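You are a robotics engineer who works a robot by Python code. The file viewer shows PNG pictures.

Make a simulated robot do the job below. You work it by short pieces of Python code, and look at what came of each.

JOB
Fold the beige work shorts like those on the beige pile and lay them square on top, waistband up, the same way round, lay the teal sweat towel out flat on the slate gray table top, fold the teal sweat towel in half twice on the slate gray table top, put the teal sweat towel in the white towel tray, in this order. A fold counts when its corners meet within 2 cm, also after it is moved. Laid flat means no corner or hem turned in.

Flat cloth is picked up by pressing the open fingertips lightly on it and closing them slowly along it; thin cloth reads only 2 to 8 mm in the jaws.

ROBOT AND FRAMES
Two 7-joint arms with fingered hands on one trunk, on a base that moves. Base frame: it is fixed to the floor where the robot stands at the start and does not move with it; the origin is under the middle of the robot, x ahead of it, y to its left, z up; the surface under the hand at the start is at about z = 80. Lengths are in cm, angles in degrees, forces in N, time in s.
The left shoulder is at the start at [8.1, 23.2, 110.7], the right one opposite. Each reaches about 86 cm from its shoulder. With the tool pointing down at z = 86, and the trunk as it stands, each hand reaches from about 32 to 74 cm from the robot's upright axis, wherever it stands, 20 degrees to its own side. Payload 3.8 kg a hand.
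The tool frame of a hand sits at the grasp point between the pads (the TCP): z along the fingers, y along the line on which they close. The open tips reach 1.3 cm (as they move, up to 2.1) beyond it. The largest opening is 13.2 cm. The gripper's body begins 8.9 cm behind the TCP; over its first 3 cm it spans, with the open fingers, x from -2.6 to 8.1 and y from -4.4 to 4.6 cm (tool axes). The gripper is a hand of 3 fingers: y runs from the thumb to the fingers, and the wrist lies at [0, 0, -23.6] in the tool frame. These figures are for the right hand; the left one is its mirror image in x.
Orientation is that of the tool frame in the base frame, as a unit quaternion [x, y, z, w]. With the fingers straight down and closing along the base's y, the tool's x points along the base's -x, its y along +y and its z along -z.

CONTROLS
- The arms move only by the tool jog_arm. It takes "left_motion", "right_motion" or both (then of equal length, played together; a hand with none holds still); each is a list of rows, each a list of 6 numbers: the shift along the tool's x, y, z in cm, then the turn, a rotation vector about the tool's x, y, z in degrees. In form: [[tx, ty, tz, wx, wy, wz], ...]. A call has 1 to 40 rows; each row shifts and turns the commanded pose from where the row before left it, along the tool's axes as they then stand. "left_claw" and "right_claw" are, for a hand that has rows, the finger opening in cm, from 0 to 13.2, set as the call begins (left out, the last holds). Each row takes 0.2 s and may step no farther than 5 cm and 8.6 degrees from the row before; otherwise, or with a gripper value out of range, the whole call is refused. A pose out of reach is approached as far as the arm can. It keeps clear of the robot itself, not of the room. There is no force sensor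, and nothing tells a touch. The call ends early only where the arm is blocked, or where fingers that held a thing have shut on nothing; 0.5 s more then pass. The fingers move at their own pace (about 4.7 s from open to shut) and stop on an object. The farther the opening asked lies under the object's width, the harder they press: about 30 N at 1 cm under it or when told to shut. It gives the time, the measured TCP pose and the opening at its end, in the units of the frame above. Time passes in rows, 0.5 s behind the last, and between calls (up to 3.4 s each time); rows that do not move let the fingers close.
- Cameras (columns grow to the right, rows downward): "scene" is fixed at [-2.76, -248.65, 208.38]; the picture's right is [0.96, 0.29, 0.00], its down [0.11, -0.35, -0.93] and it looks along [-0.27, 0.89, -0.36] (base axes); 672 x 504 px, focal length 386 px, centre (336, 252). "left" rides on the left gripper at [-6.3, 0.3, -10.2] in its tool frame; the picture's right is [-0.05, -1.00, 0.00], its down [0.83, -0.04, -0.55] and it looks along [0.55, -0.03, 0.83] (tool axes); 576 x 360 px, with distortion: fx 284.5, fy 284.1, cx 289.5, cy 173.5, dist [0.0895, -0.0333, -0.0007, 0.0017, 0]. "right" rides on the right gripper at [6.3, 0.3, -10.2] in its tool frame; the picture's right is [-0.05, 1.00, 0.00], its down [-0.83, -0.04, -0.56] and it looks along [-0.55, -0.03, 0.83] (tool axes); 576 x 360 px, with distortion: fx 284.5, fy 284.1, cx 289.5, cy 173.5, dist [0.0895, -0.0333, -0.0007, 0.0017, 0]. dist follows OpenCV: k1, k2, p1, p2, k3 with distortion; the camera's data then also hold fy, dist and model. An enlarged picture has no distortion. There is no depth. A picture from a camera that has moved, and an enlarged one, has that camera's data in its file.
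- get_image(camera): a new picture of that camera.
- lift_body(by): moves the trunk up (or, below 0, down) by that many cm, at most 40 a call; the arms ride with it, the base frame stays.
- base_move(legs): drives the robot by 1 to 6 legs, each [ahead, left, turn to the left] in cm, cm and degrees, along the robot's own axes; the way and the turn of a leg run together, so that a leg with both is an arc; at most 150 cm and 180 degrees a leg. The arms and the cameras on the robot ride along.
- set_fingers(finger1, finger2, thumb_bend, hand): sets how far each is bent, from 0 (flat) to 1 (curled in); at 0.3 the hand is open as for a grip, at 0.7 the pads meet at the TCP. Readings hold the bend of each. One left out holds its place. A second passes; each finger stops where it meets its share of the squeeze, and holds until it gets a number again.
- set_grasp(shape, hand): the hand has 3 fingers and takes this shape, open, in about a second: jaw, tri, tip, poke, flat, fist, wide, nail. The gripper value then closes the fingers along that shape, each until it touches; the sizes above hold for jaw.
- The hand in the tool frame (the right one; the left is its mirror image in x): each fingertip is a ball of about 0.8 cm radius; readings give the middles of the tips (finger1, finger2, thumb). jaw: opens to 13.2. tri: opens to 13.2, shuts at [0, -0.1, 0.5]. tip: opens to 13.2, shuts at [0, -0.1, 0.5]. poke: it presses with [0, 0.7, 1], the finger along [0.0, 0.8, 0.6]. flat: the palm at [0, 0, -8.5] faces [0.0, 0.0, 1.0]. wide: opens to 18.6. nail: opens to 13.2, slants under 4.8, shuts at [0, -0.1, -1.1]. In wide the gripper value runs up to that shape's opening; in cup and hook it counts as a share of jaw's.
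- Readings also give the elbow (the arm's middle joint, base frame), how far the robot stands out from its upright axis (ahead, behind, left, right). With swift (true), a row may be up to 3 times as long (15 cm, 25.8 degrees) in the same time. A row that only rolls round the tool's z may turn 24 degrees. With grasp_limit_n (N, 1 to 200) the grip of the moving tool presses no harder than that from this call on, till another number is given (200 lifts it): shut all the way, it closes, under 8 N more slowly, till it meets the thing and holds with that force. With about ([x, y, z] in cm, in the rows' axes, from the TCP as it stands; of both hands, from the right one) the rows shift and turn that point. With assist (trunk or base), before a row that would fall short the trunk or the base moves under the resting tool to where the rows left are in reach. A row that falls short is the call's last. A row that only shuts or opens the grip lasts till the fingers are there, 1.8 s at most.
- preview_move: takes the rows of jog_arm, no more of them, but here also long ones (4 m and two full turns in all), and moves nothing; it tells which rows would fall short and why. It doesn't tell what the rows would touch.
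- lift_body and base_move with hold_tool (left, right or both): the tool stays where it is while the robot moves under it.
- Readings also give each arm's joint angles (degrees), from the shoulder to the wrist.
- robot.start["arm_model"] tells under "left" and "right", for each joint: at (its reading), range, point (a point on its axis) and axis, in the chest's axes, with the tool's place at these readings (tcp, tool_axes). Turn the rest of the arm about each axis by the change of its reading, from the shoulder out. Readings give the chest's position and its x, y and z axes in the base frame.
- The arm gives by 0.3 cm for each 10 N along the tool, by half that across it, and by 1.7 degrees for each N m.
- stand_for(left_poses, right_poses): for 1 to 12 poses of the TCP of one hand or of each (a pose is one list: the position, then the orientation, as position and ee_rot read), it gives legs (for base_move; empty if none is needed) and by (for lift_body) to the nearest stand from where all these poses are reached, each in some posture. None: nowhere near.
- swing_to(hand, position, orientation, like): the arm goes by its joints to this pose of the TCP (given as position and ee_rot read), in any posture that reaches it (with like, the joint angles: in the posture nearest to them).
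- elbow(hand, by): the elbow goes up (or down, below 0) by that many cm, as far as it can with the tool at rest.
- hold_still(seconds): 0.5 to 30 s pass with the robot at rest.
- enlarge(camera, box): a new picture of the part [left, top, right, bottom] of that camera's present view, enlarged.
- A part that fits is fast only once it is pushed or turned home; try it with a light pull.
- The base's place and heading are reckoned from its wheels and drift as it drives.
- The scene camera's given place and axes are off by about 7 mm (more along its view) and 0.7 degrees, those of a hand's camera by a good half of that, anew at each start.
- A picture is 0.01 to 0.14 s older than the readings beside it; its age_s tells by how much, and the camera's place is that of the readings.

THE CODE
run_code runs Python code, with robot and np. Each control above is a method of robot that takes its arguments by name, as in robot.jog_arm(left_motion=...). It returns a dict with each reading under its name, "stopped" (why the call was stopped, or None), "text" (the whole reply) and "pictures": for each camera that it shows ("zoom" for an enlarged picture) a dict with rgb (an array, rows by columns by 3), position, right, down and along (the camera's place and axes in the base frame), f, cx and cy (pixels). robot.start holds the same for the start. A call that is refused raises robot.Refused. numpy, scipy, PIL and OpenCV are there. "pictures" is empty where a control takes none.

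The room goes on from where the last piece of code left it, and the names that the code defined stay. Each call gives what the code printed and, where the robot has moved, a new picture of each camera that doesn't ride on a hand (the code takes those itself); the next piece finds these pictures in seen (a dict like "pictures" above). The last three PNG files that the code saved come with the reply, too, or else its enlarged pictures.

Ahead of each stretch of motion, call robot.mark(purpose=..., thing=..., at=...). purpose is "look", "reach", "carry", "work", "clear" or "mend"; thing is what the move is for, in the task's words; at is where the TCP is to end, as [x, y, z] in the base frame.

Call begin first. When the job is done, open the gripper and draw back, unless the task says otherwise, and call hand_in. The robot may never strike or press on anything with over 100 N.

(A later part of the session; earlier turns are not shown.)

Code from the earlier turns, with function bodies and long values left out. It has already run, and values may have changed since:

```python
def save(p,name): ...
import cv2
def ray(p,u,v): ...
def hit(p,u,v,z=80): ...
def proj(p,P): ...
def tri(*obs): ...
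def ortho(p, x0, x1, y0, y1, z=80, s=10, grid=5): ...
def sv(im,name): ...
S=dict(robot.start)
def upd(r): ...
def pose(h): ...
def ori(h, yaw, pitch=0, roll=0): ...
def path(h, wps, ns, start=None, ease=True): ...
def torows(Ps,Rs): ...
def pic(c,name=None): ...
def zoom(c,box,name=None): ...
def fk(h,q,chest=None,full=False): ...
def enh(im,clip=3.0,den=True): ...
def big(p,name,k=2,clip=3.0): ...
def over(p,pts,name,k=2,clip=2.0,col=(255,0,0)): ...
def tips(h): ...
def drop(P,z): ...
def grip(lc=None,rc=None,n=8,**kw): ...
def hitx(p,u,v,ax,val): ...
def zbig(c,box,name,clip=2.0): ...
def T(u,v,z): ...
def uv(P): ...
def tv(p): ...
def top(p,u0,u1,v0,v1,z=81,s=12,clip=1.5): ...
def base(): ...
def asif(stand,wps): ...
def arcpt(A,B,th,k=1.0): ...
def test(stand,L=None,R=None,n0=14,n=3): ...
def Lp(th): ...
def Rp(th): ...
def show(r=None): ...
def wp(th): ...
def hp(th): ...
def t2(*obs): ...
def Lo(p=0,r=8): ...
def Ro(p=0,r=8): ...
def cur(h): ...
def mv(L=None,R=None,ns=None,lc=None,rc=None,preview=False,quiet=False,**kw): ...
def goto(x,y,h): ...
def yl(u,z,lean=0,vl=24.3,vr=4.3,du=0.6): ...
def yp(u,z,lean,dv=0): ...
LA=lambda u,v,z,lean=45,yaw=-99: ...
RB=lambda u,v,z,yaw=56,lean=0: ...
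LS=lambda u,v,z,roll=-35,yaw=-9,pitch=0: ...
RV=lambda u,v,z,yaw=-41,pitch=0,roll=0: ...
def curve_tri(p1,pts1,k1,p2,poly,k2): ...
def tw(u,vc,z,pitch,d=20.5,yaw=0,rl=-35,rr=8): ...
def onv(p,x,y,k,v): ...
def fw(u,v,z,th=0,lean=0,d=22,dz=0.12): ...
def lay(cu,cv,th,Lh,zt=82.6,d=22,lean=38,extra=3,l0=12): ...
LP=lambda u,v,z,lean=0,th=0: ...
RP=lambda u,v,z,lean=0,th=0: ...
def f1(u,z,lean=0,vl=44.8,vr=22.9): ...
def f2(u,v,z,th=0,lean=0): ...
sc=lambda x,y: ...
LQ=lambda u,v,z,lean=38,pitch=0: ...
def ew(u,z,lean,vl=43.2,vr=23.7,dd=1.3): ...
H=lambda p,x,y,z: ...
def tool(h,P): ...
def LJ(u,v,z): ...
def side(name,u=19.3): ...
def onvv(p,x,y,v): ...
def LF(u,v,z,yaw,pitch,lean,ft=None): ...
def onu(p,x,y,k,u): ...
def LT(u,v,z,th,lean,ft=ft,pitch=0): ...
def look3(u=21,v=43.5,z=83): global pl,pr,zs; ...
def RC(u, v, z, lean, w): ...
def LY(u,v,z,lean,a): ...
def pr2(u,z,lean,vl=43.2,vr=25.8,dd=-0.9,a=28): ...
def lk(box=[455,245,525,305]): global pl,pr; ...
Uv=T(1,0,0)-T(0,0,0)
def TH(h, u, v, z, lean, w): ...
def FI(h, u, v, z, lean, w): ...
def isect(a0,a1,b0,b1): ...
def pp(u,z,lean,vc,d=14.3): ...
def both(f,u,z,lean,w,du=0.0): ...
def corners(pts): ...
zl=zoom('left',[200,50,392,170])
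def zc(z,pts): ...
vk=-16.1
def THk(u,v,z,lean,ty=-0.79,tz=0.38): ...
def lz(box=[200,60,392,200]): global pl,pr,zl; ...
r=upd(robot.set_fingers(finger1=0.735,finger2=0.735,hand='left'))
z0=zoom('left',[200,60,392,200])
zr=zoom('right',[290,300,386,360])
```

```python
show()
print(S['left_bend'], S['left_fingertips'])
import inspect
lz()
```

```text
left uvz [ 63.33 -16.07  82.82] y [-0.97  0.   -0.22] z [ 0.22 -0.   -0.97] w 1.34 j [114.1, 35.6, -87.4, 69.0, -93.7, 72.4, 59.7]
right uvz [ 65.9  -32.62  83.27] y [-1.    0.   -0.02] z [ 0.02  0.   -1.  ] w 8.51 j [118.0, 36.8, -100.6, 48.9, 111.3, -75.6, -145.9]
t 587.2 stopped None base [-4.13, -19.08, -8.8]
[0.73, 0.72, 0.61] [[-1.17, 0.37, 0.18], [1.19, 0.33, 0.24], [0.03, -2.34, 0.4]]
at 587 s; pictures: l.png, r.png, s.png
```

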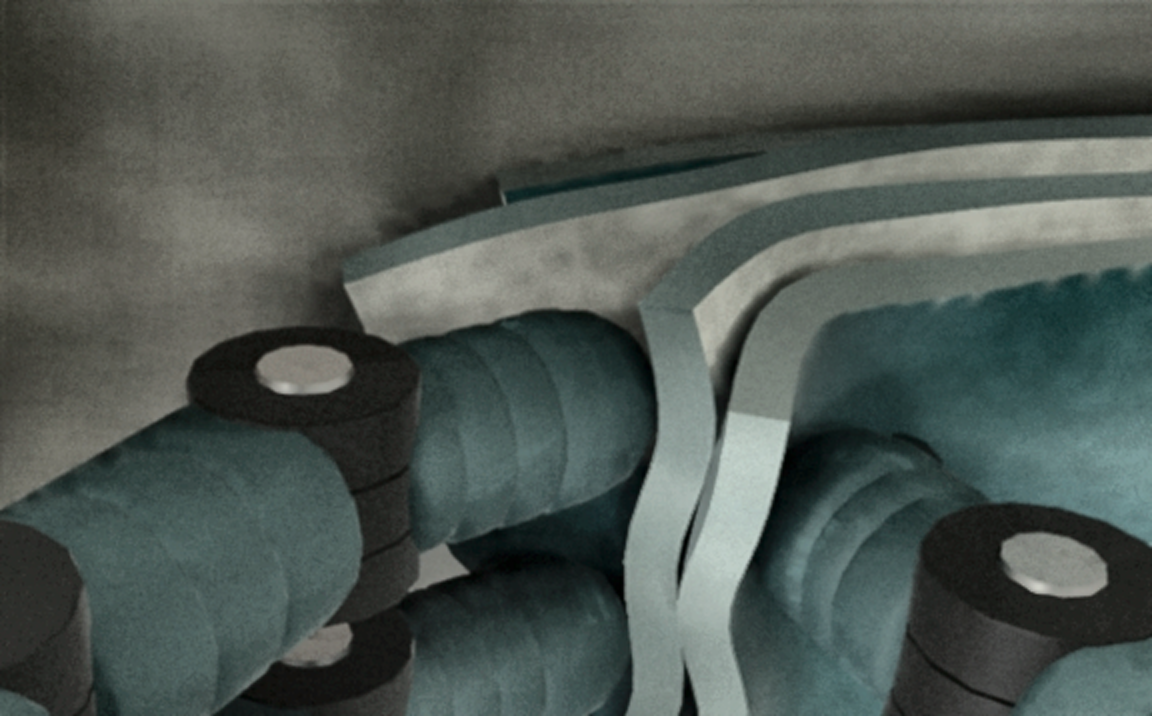

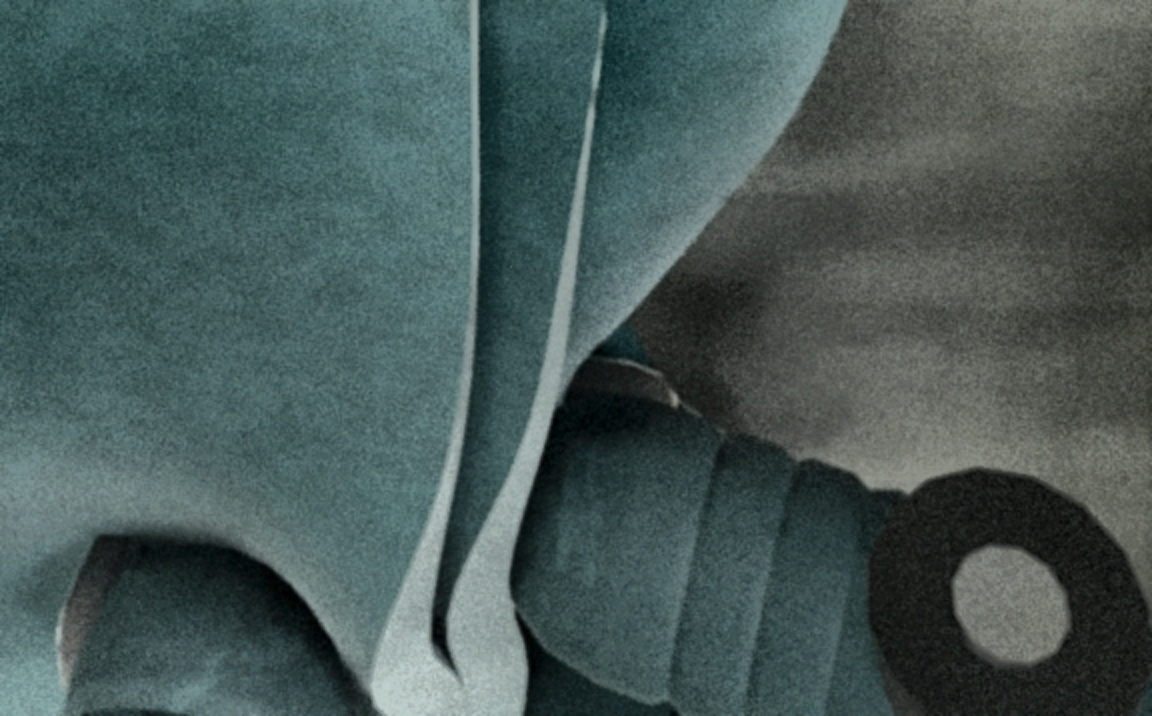

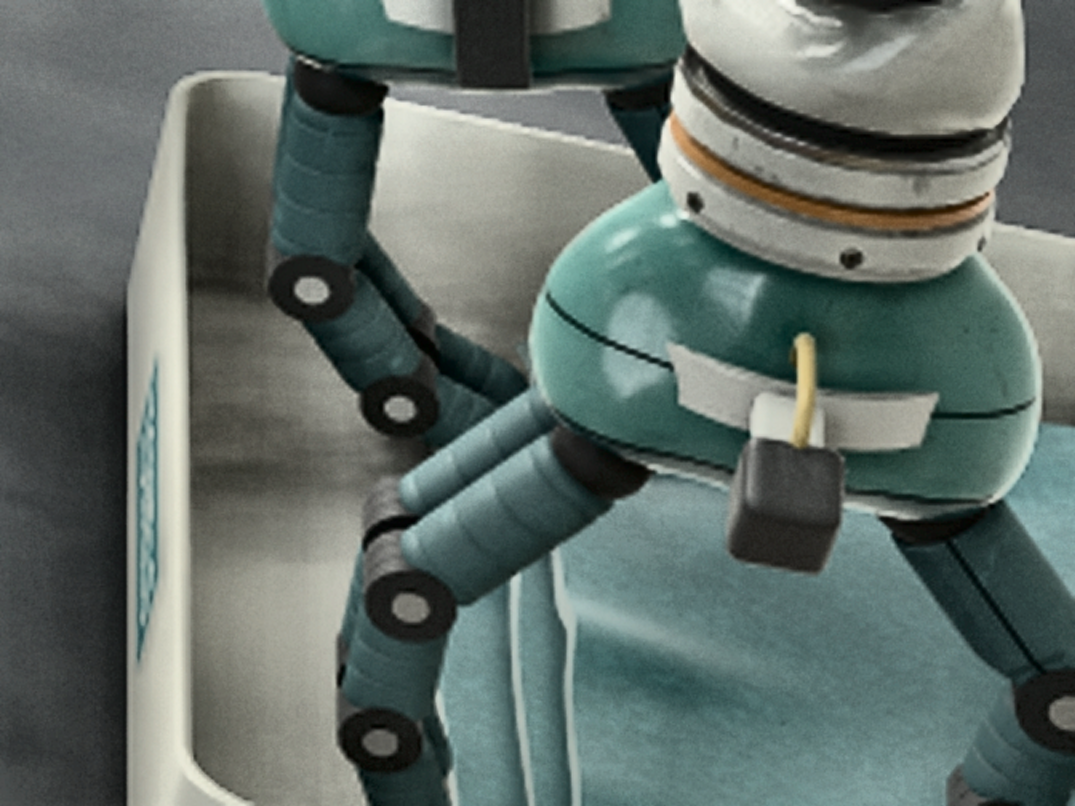

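```python
robot.mark(purpose='mend',thing='teal sweat towel',at=list(map(float,T(63.2,-16.1,84.8))))
upd(robot.set_fingers(finger1=0.73,finger2=0.73,thumb_bend=0.655,hand='left'))
print(S['left_bend'], S['left_fingertips'], S.get('left_opening'))
show()
lz()
```

```text
[0.73, 0.72, 0.64] [[-1.17, 0.37, 0.18], [1.19, 0.33, 0.24], [-0.1, -2.1, 0.49]] None
left uvz [ 63.38 -16.06  82.86] y [-0.97  0.   -0.22] z [ 0.22 -0.   -0.97] w 1.12 j [114.1, 35.6, -87.4, 69.0, -93.7, 72.4, 59.6]
right uvz [ 65.9  -32.61  83.26] y [-1.    0.   -0.02] z [ 0.02  0.   -1.  ] w 8.54 j [118.0, 36.8, -100.6, 48.9, 111.3, -75.6, -145.9]
t 588.2 stopped None base [-4.13, -19.08, -8.8]
at 588 s; pictures: scene, l.png, r.png, s.png
```

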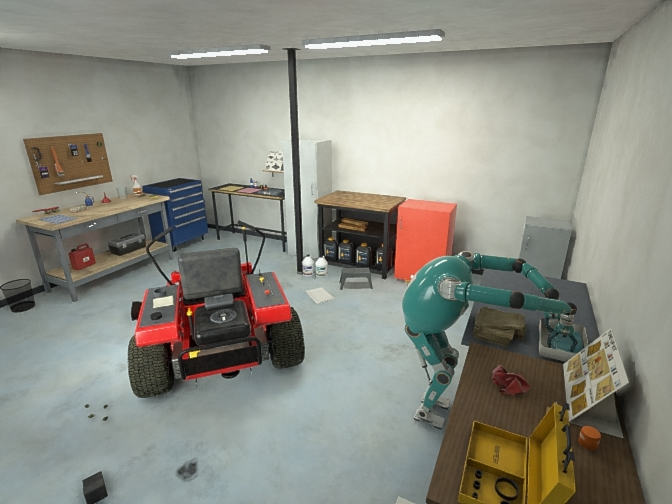

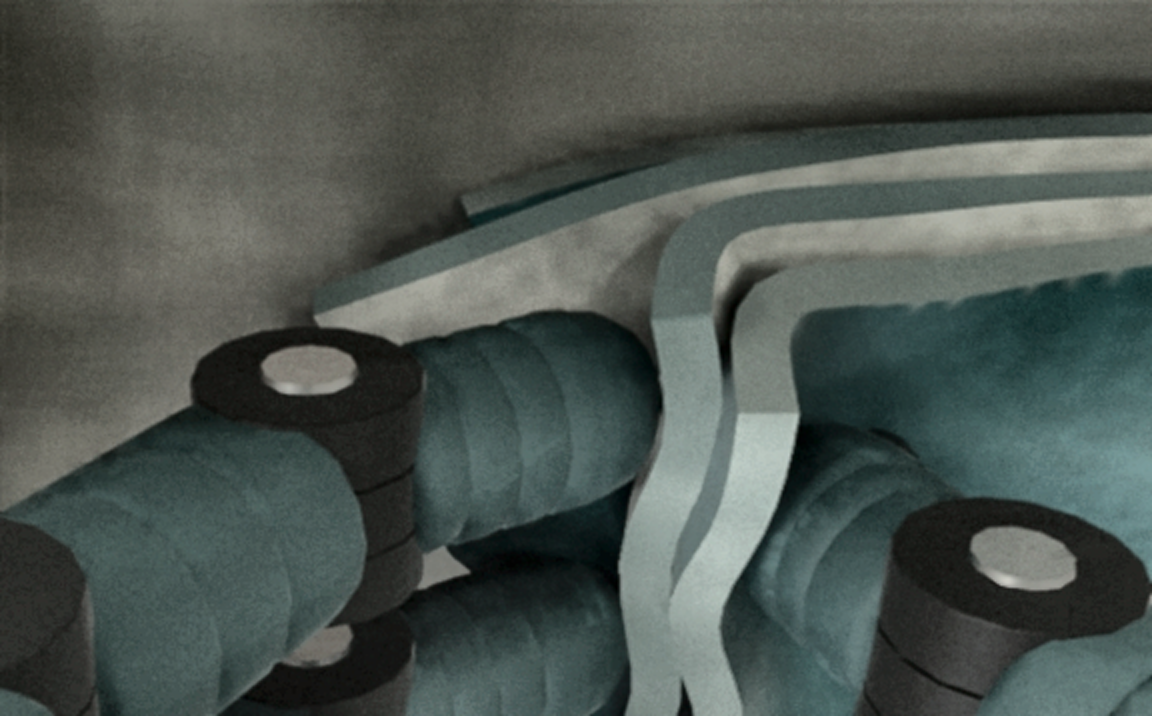

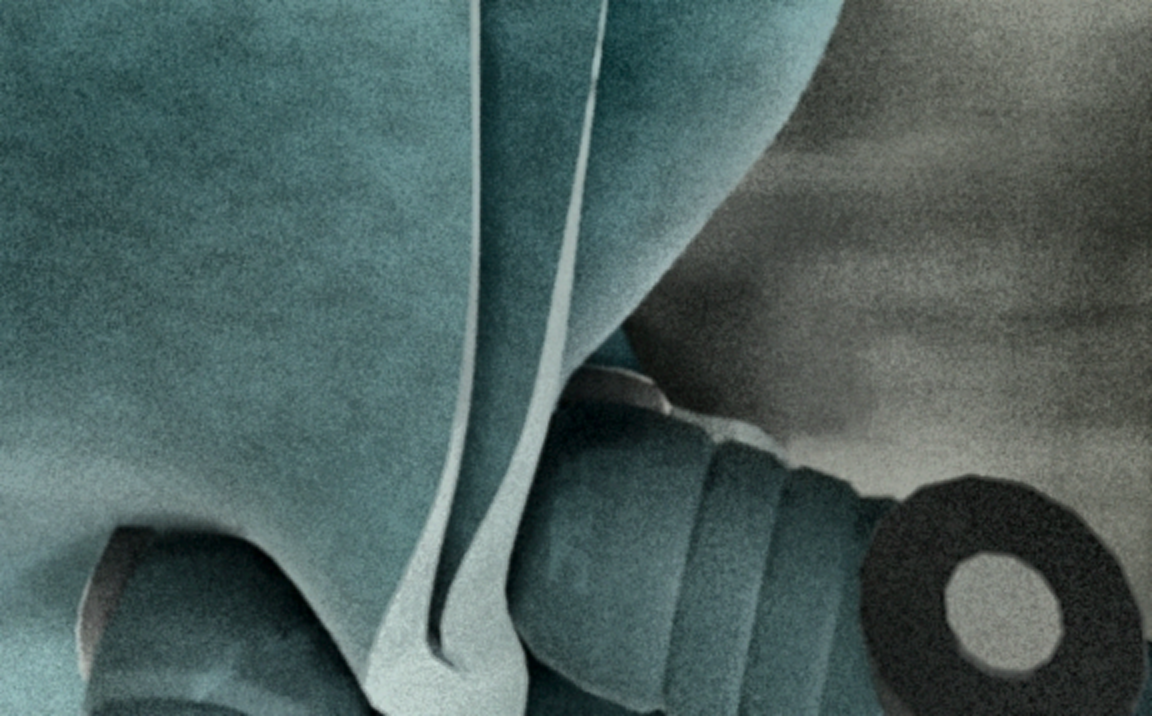

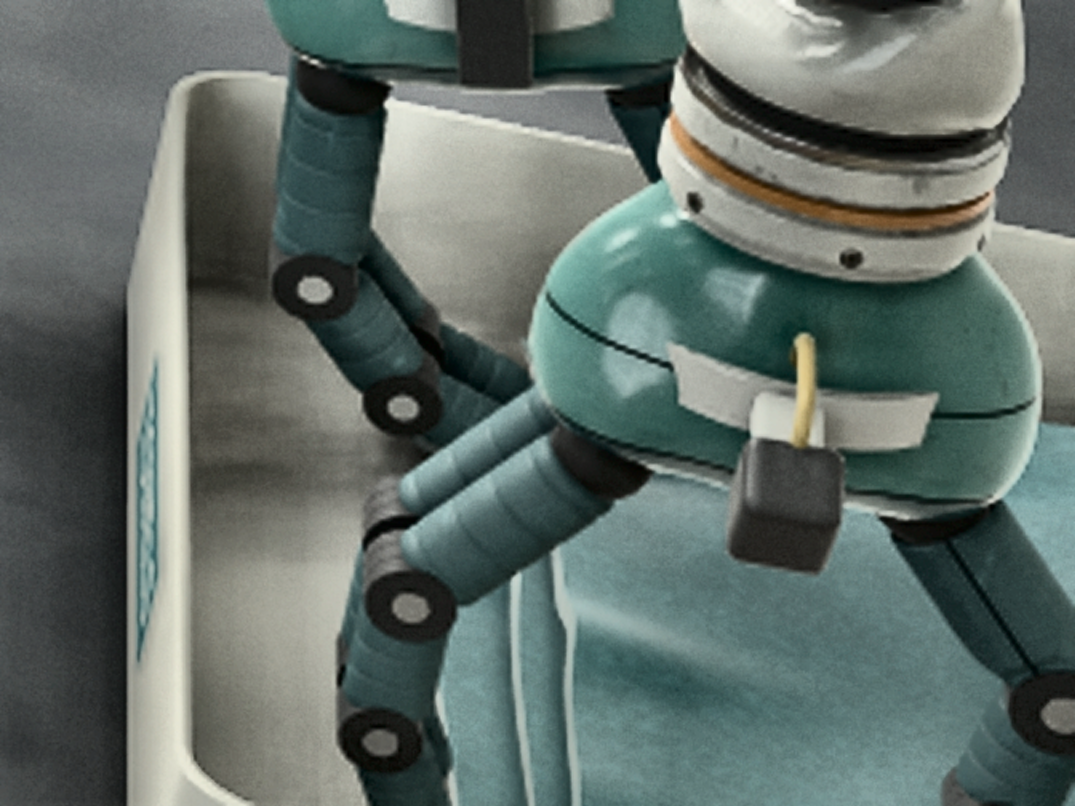

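```python
print(uv(cur('left')[0]))
p0,R0=cur('left')
mv(L=[(p0+np.array([0,0,1.7])+Uv*0.1,R0)],ns=[4])
print(S['left_bend'], S['left_fingertips'])
lz()
```

```text
[ 63.36 -16.09  82.79]
left uvz [ 63.42 -16.07  84.44] y [-0.98  0.   -0.22] z [ 0.22 -0.   -0.98] w 1.02 j [115.4, 36.1, -86.7, 69.1, -92.7, 73.9, 59.1]
right uvz [ 65.92 -32.62  83.27] y [-1.    0.   -0.02] z [ 0.02  0.   -1.  ] w 8.51 j [118.0, 36.8, -100.6, 48.9, 111.3, -75.6, -145.9]
t 589.4 stopped None base [-4.13, -19.08, -8.8]
[0.73, 0.72, 0.64] [[-1.17, 0.37, 0.18], [1.19, 0.33, 0.24], [-0.02, -1.95, 0.39]]
at 589 s; pictures: scene, l.png, r.png, s.png
```

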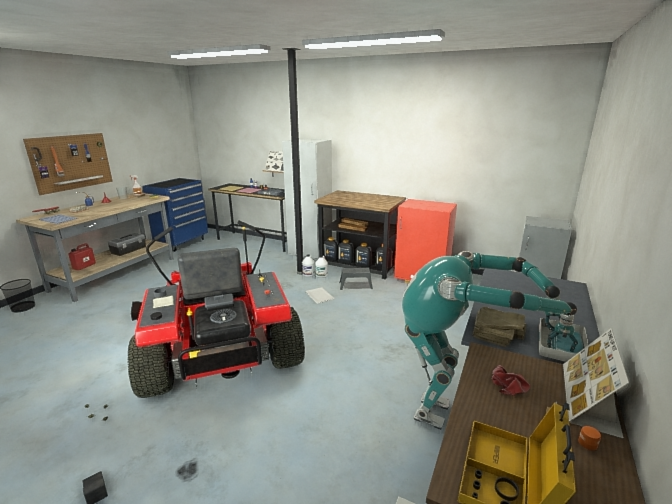

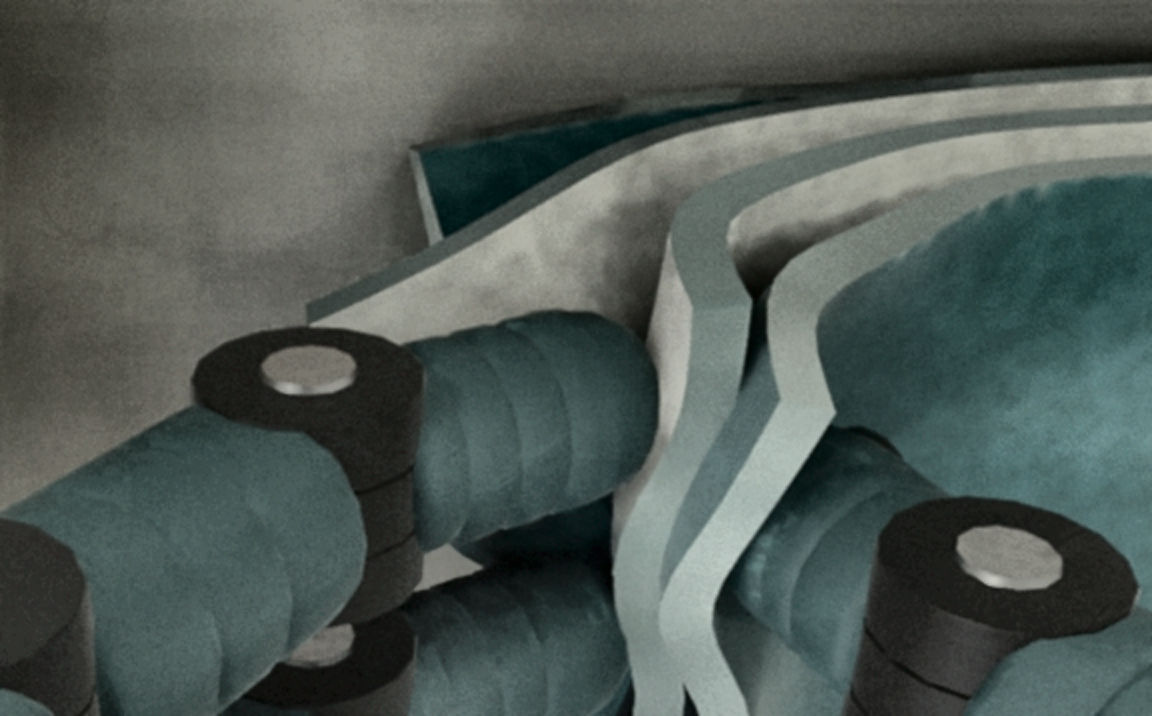

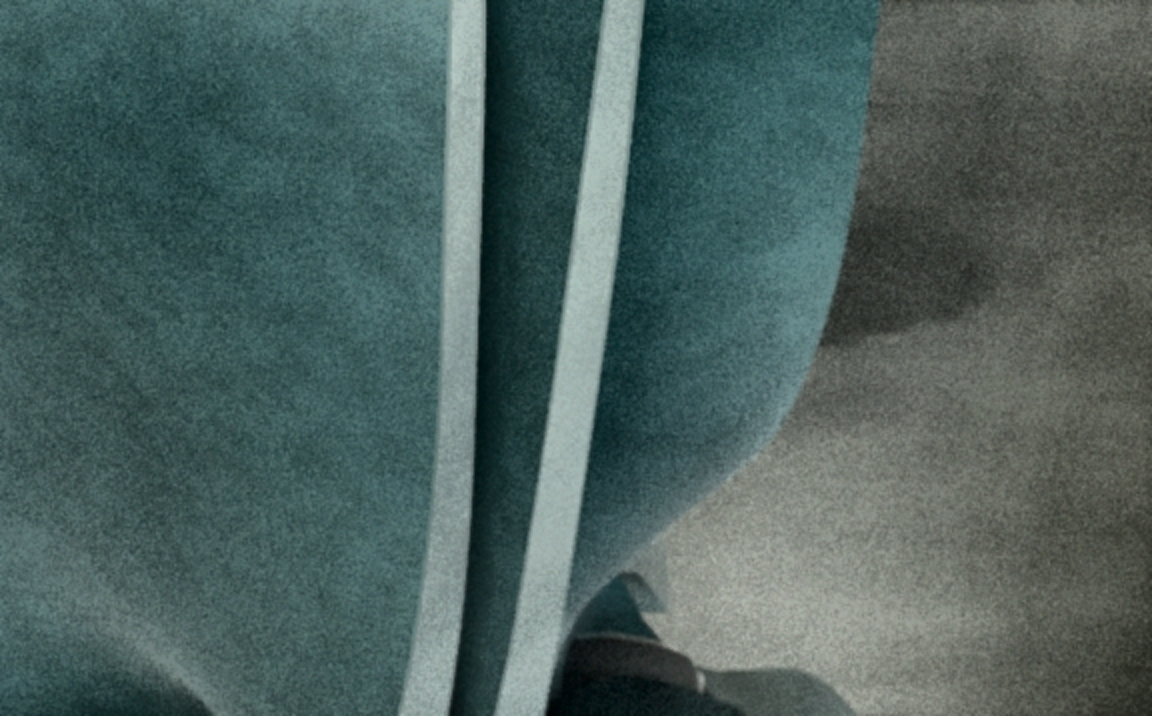

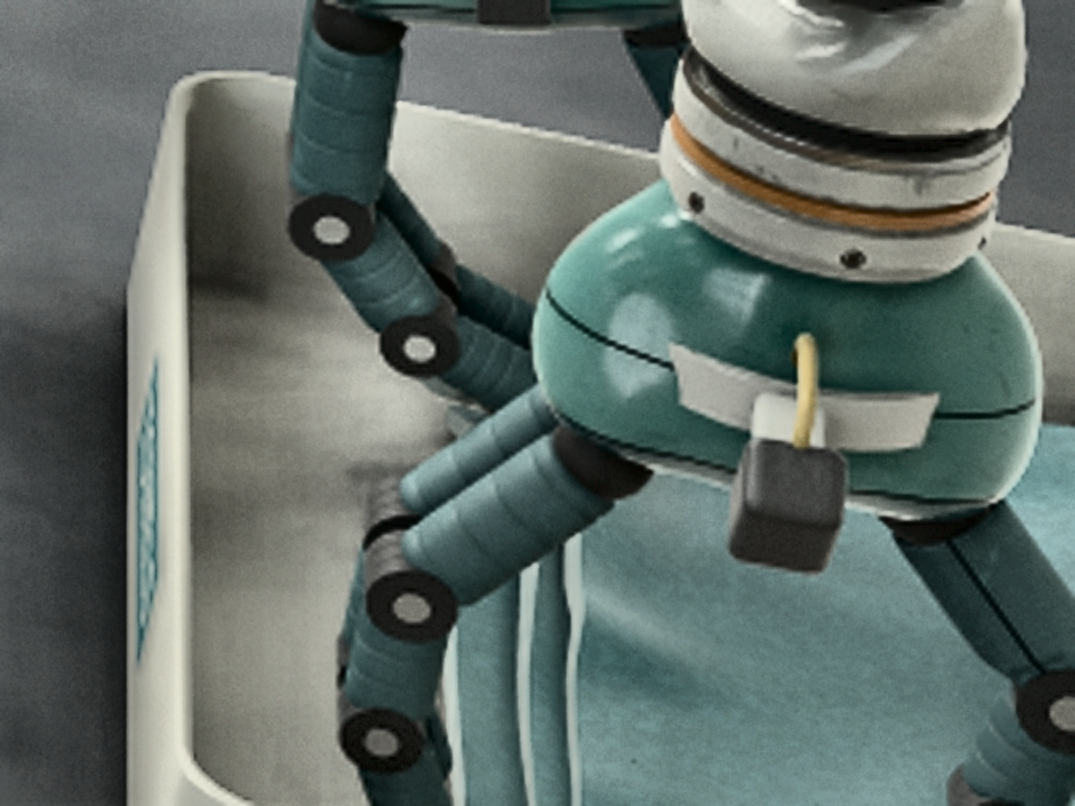

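```python
pl=pic('left'); over(pl,[],'l.png')
z2=zoom('left',[240,130,336,230]); sv(cv2.resize(enh(z2['rgb'],3,False),None,fx=2,fy=2,interpolation=cv2.INTER_CUBIC),'s.png')
pr=pic('right'); over(pr,[],'r.png')
```

```text
at 589 s; pictures: l.png, s.png, r.png
```

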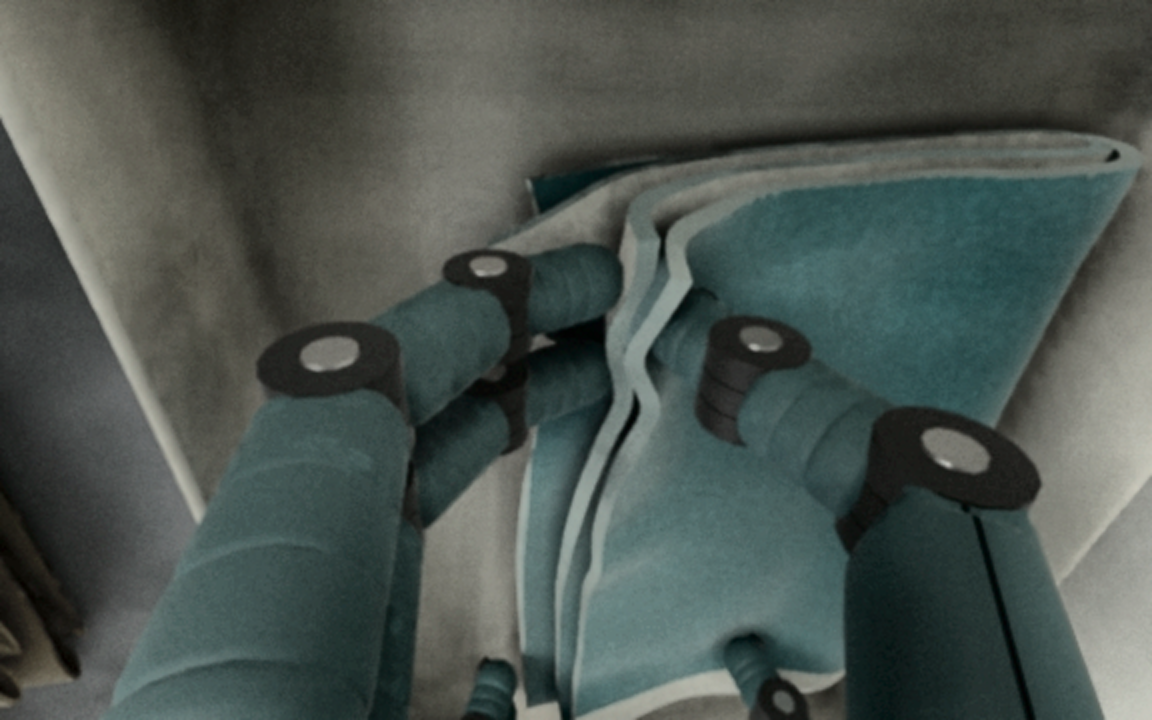

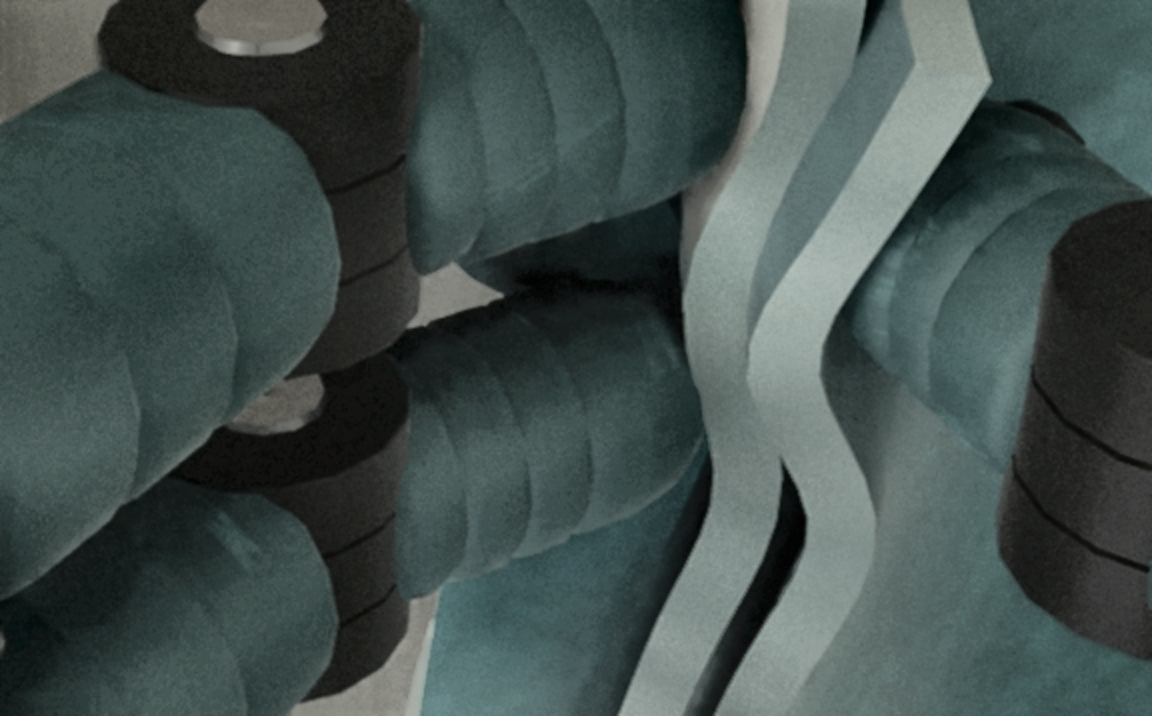

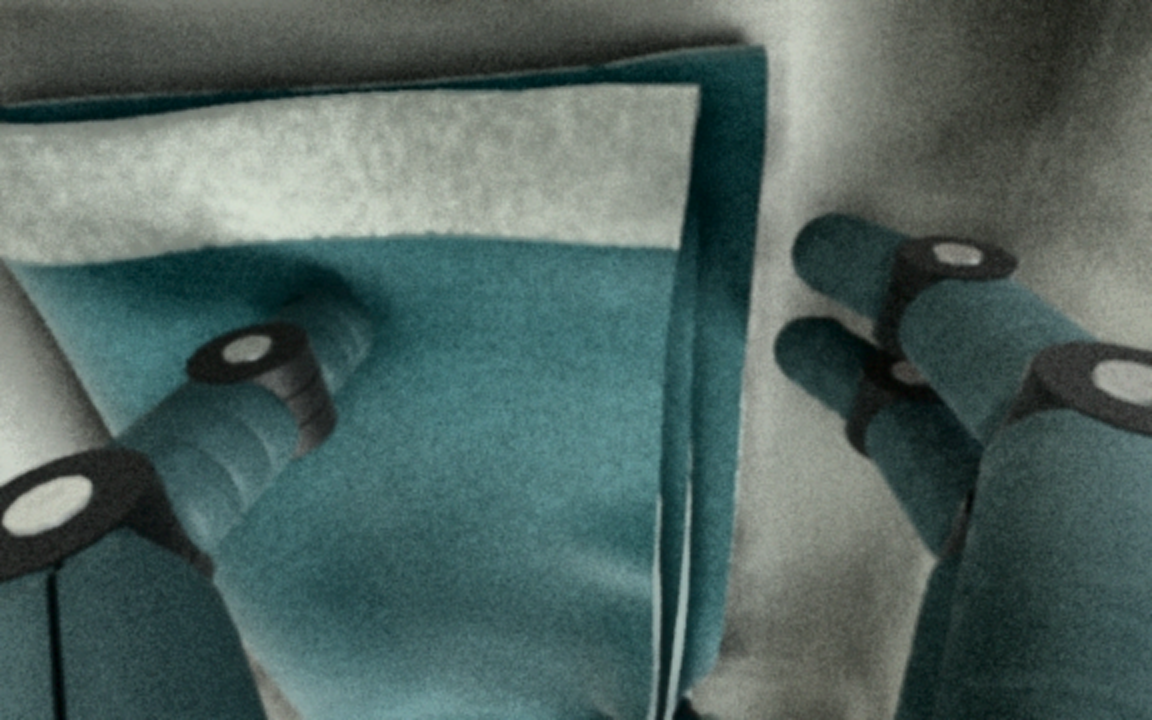

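```python
upd(robot.set_fingers(finger2=0.63,hand='left'))
print(S['left_bend'], S['left_fingertips'])
lz()
```

```text
[0.73, 0.65, 0.64] [[-1.17, 0.37, 0.18], [1.24, 1.71, 0.41], [-0.04, -1.8, 0.41]]
at 590 s; pictures: scene, l.png, r.png, s.png
```

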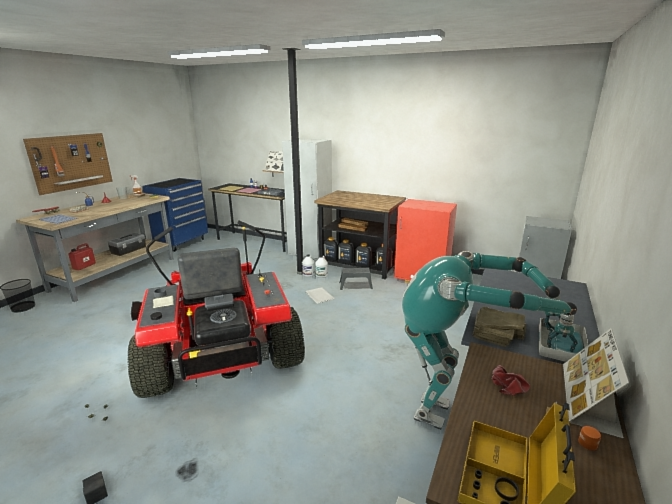

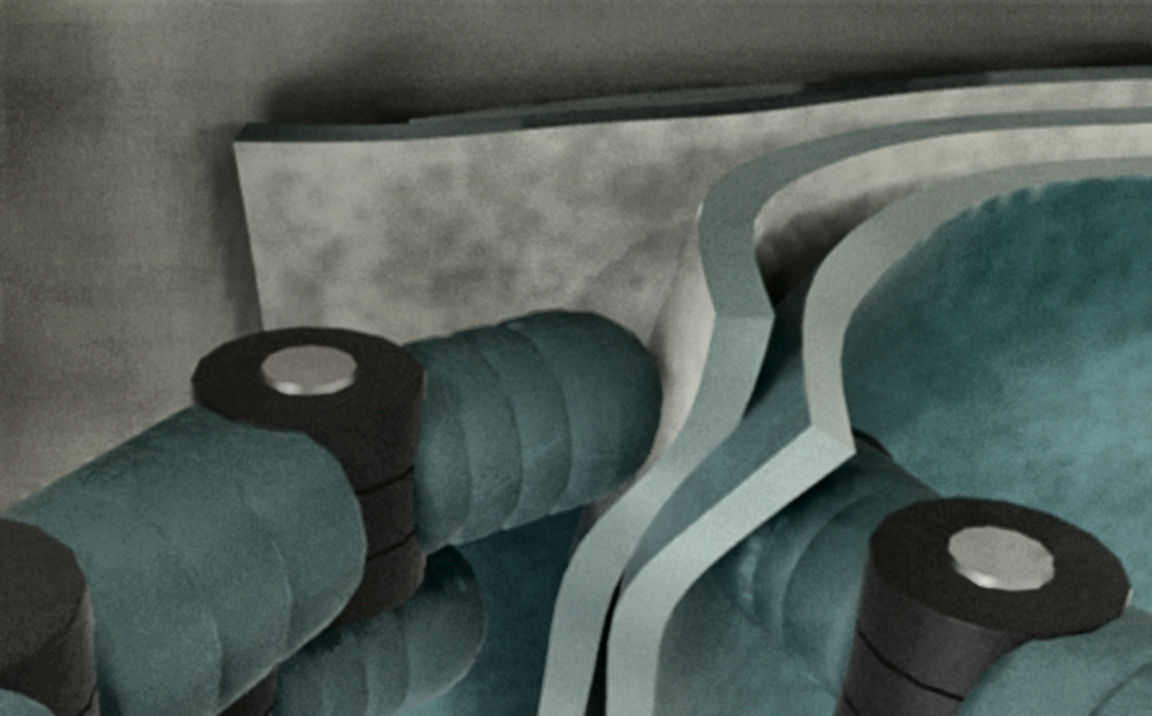

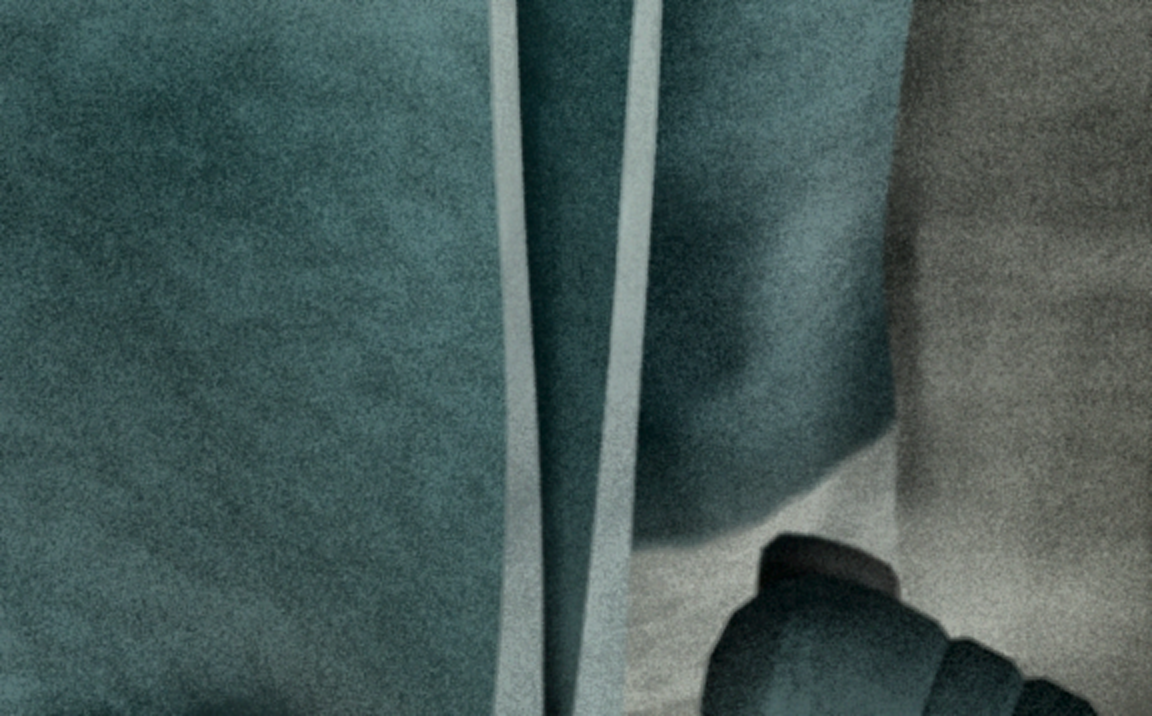

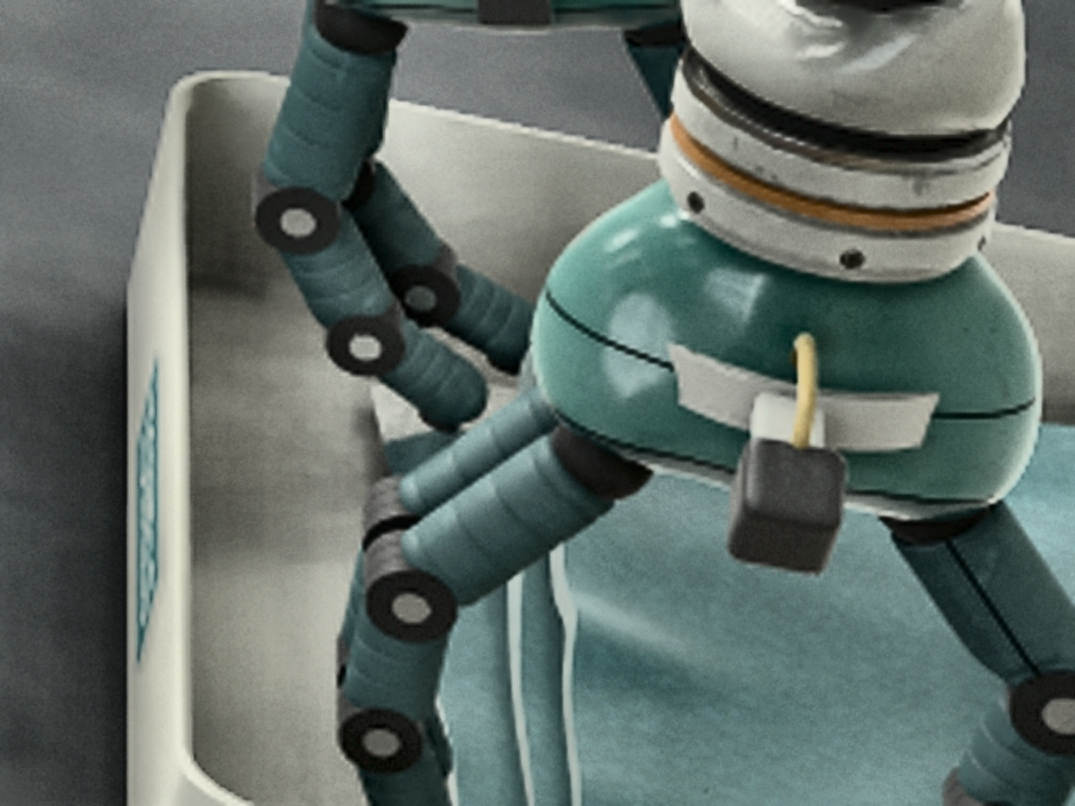

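```python
print('L2',H(zl,236,142,81.9),H(zl,236,142,81.6),'L1',H(zl,410,122,81.2),H(zl,410,122,80.9))
upd(robot.set_fingers(finger2=0.73,hand='left'))
print(S['left_bend'], S['left_fingertips'])
lz()
pl=pic('left'); over(pl,[],'s.png')
```

```text
L2 [ 61.3  -13.63  81.9 ] [ 61.3  -13.73  81.6 ] L1 [ 62.85 -13.71  81.2 ] [ 62.89 -13.8   80.9 ]
[0.73, 0.72, 0.64] [[-1.17, 0.37, 0.18], [1.25, 0.45, 0.13], [-0.04, -1.8, 0.41]]
at 592 s; pictures: scene, l.png, r.png, s.png
```

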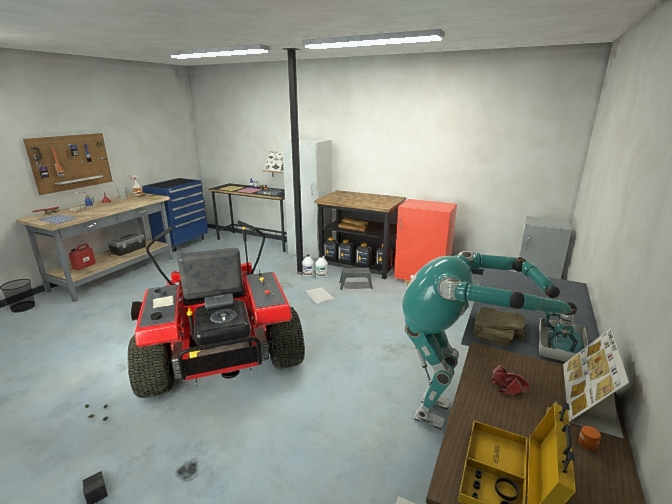

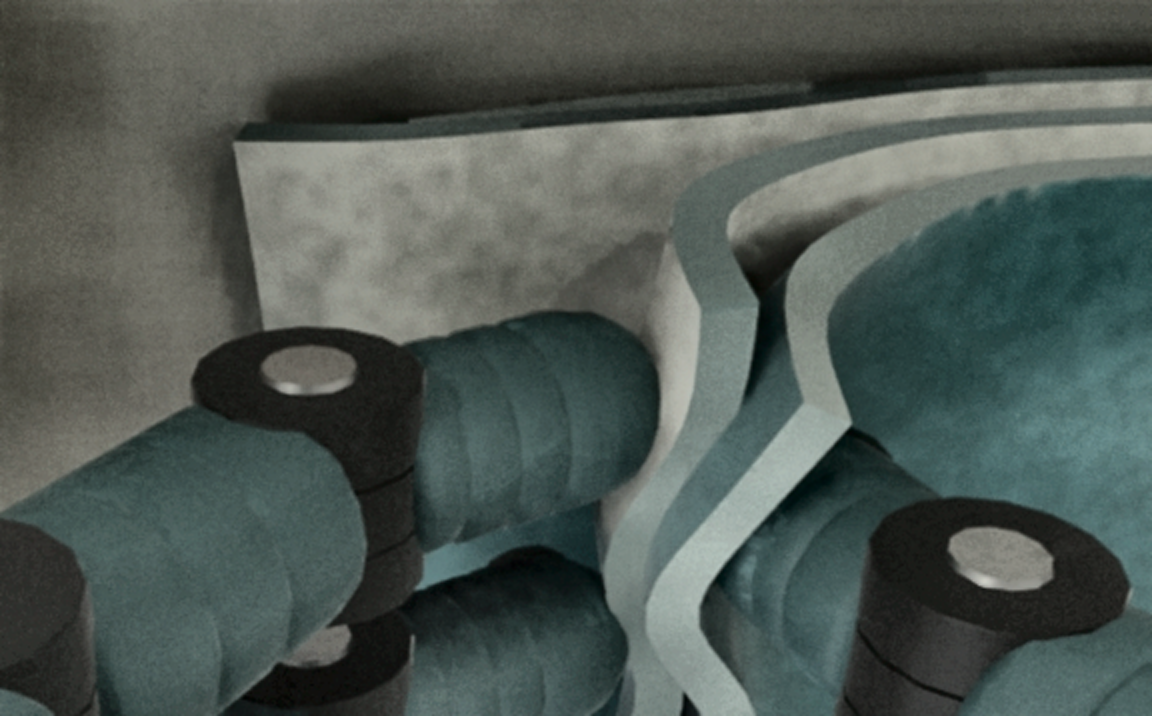

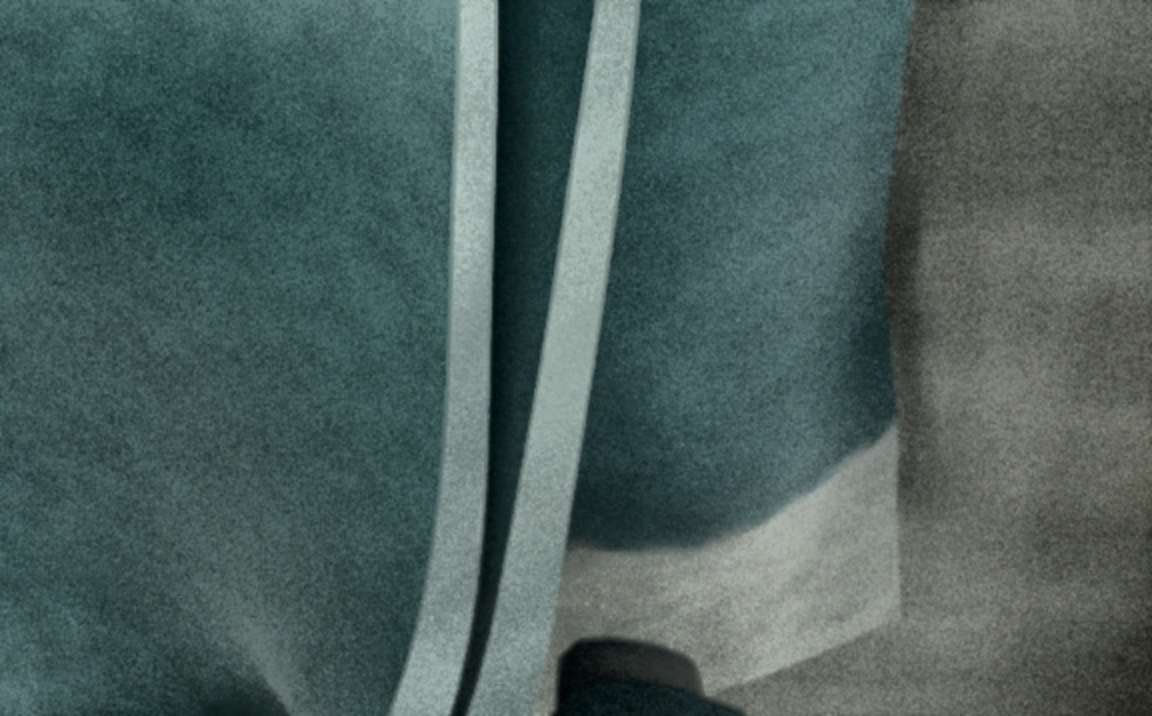

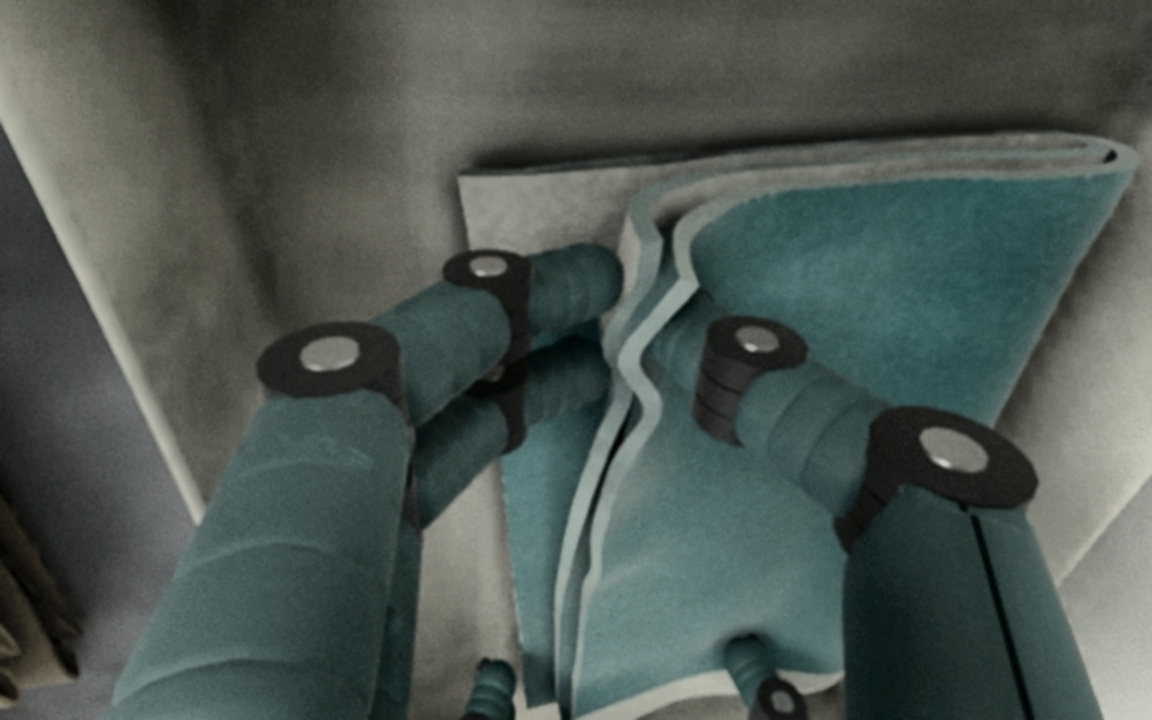

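```python
for k,v_ in list(globals().items()):
    if isinstance(v_,dict) and 'rgb' in v_ and 'position' in v_:
        print(k,v_['rgb'].shape,np.round(uv(np.array(v_['position'])),1),round(v_['f']))
zf=zoom('left',[480,40,576,100]); sv(cv2.resize(enh(zf['rgb'],3,False),None,fx=2,fy=2,interpolation=cv2.INTER_CUBIC),'l.png')
pr=pic('right'); over(pr,[],'r.png')
```

```text
z0 (358, 576, 3) [60.8 -9.8 92.6] 736
L0 (360, 576, 3) [ 34.9  34.4 117.3] 284
z1 (504, 672, 3) [  35.3 -246.1  208.4] 6167
z2 (358, 576, 3) [60.9 -9.8 94.2] 1021
z3 (358, 576, 3) [ 32.7  -0.8 113.1] 737
z4 (358, 576, 3) [ 37.5  -0.5 117.1] 762
z5 (358, 576, 3) [ 37.5  -0.5 117.1] 871
z6 (504, 672, 3) [  35.3 -246.1  208.4] 4317
z (358, 576, 3) [13.  48.5 91.8] 1473
R1 (360, 576, 3) [ 37.5  -5.3 118.2] 284
L1 (360, 576, 3) [ 30.6  36.5 120.1] 284
zp (358, 576, 3) [ 37.5  -5.3 118.2] 424
zs (504, 672, 3) [  35.3 -246.1  208.4] 6167
zt (504, 672, 3) [  35.3 -246.1  208.4] 2286
R2 (360, 576, 3) [ 38.6  -2.5 111.2] 284
L2 (360, 576, 3) [ 39.8  31.4 113.1] 284
z7 (504, 672, 3) [  35.3 -246.1  208.4] 3700
za (358, 576, 3) [ 36.    0.4 113.8] 826
zb (358, 576, 3) [ 34.   35.6 114.8] 750
R3 (360, 576, 3) [40.4  3.6 99.2] 284
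L3 (360, 576, 3) [43.7 26.6 99.1] 284
R4 (360, 576, 3) [40.8  3.7 92.3] 284
L4 (360, 576, 3) [45.4 26.8 91.9] 284
R5 (360, 576, 3) [ 36.    0.4 113.8] 284
L5 (360, 576, 3) [ 34.   35.6 114.8] 284
zz2 (504, 672, 3) [  35.3 -246.1  208.4] 3238
R6 (360, 576, 3) [ 66.2  -2.  101.8] 284
L6 (360, 576, 3) [ 66.3  41.1 101.7] 284
zz1 (504, 672, 3) [  35.3 -246.1  208.4] 3532
R7 (360, 576, 3) [ 45.6  -6.8 123. ] 284
L7 (360, 576, 3) [ 45.7  46.7 123. ] 284
L8 (360, 576, 3) [ 70.   37.8 113.1] 284
R8 (360, 576, 3) [ 21.6  32.5 111.2] 284
L9 (360, 576, 3) [ 44.4  30.6 123. ] 284
R9 (360, 576, 3) [ 44.   -2.1 123.1] 284
zl (358, 576, 3) [60.9 -9.7 94.2] 736
zz0 (504, 672, 3) [  35.3 -246.1  208.4] 2590
ps (504, 672, 3) [  35.3 -246.1  208.4] 386
pl (360, 576, 3) [60.9 -9.7 94.2] 284
pr (360, 576, 3) [ 65.4 -39.   93.4] 284
zl2 (358, 576, 3) [ 65.  -11.9  93.5] 1229
zr (358, 576, 3) [ 65.4 -39.   93.4] 1748
pl0 (360, 576, 3) [68.5 34.4 92.2] 284
pr0 (360, 576, 3) [40.  34.7 92.1] 284
zs1 (358, 576, 3) [16.8 55.3 85. ] 1037
zs2 (358, 576, 3) [ 6.4 51.7 88. ] 1644
zl3 (358, 576, 3) [16.2 49.2 92.2] 988
zt2 (504, 672, 3) [  35.3 -246.1  208.4] 6167
zs0 (358, 576, 3) [14.5 55.3 84.5] 1032
p2 (360, 576, 3) [ 6.2 15.6 88. ] 284
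zl0 (358, 576, 3) [60.5 -9.6 92.5] 736
at 592 s; pictures: l.png, r.png
```

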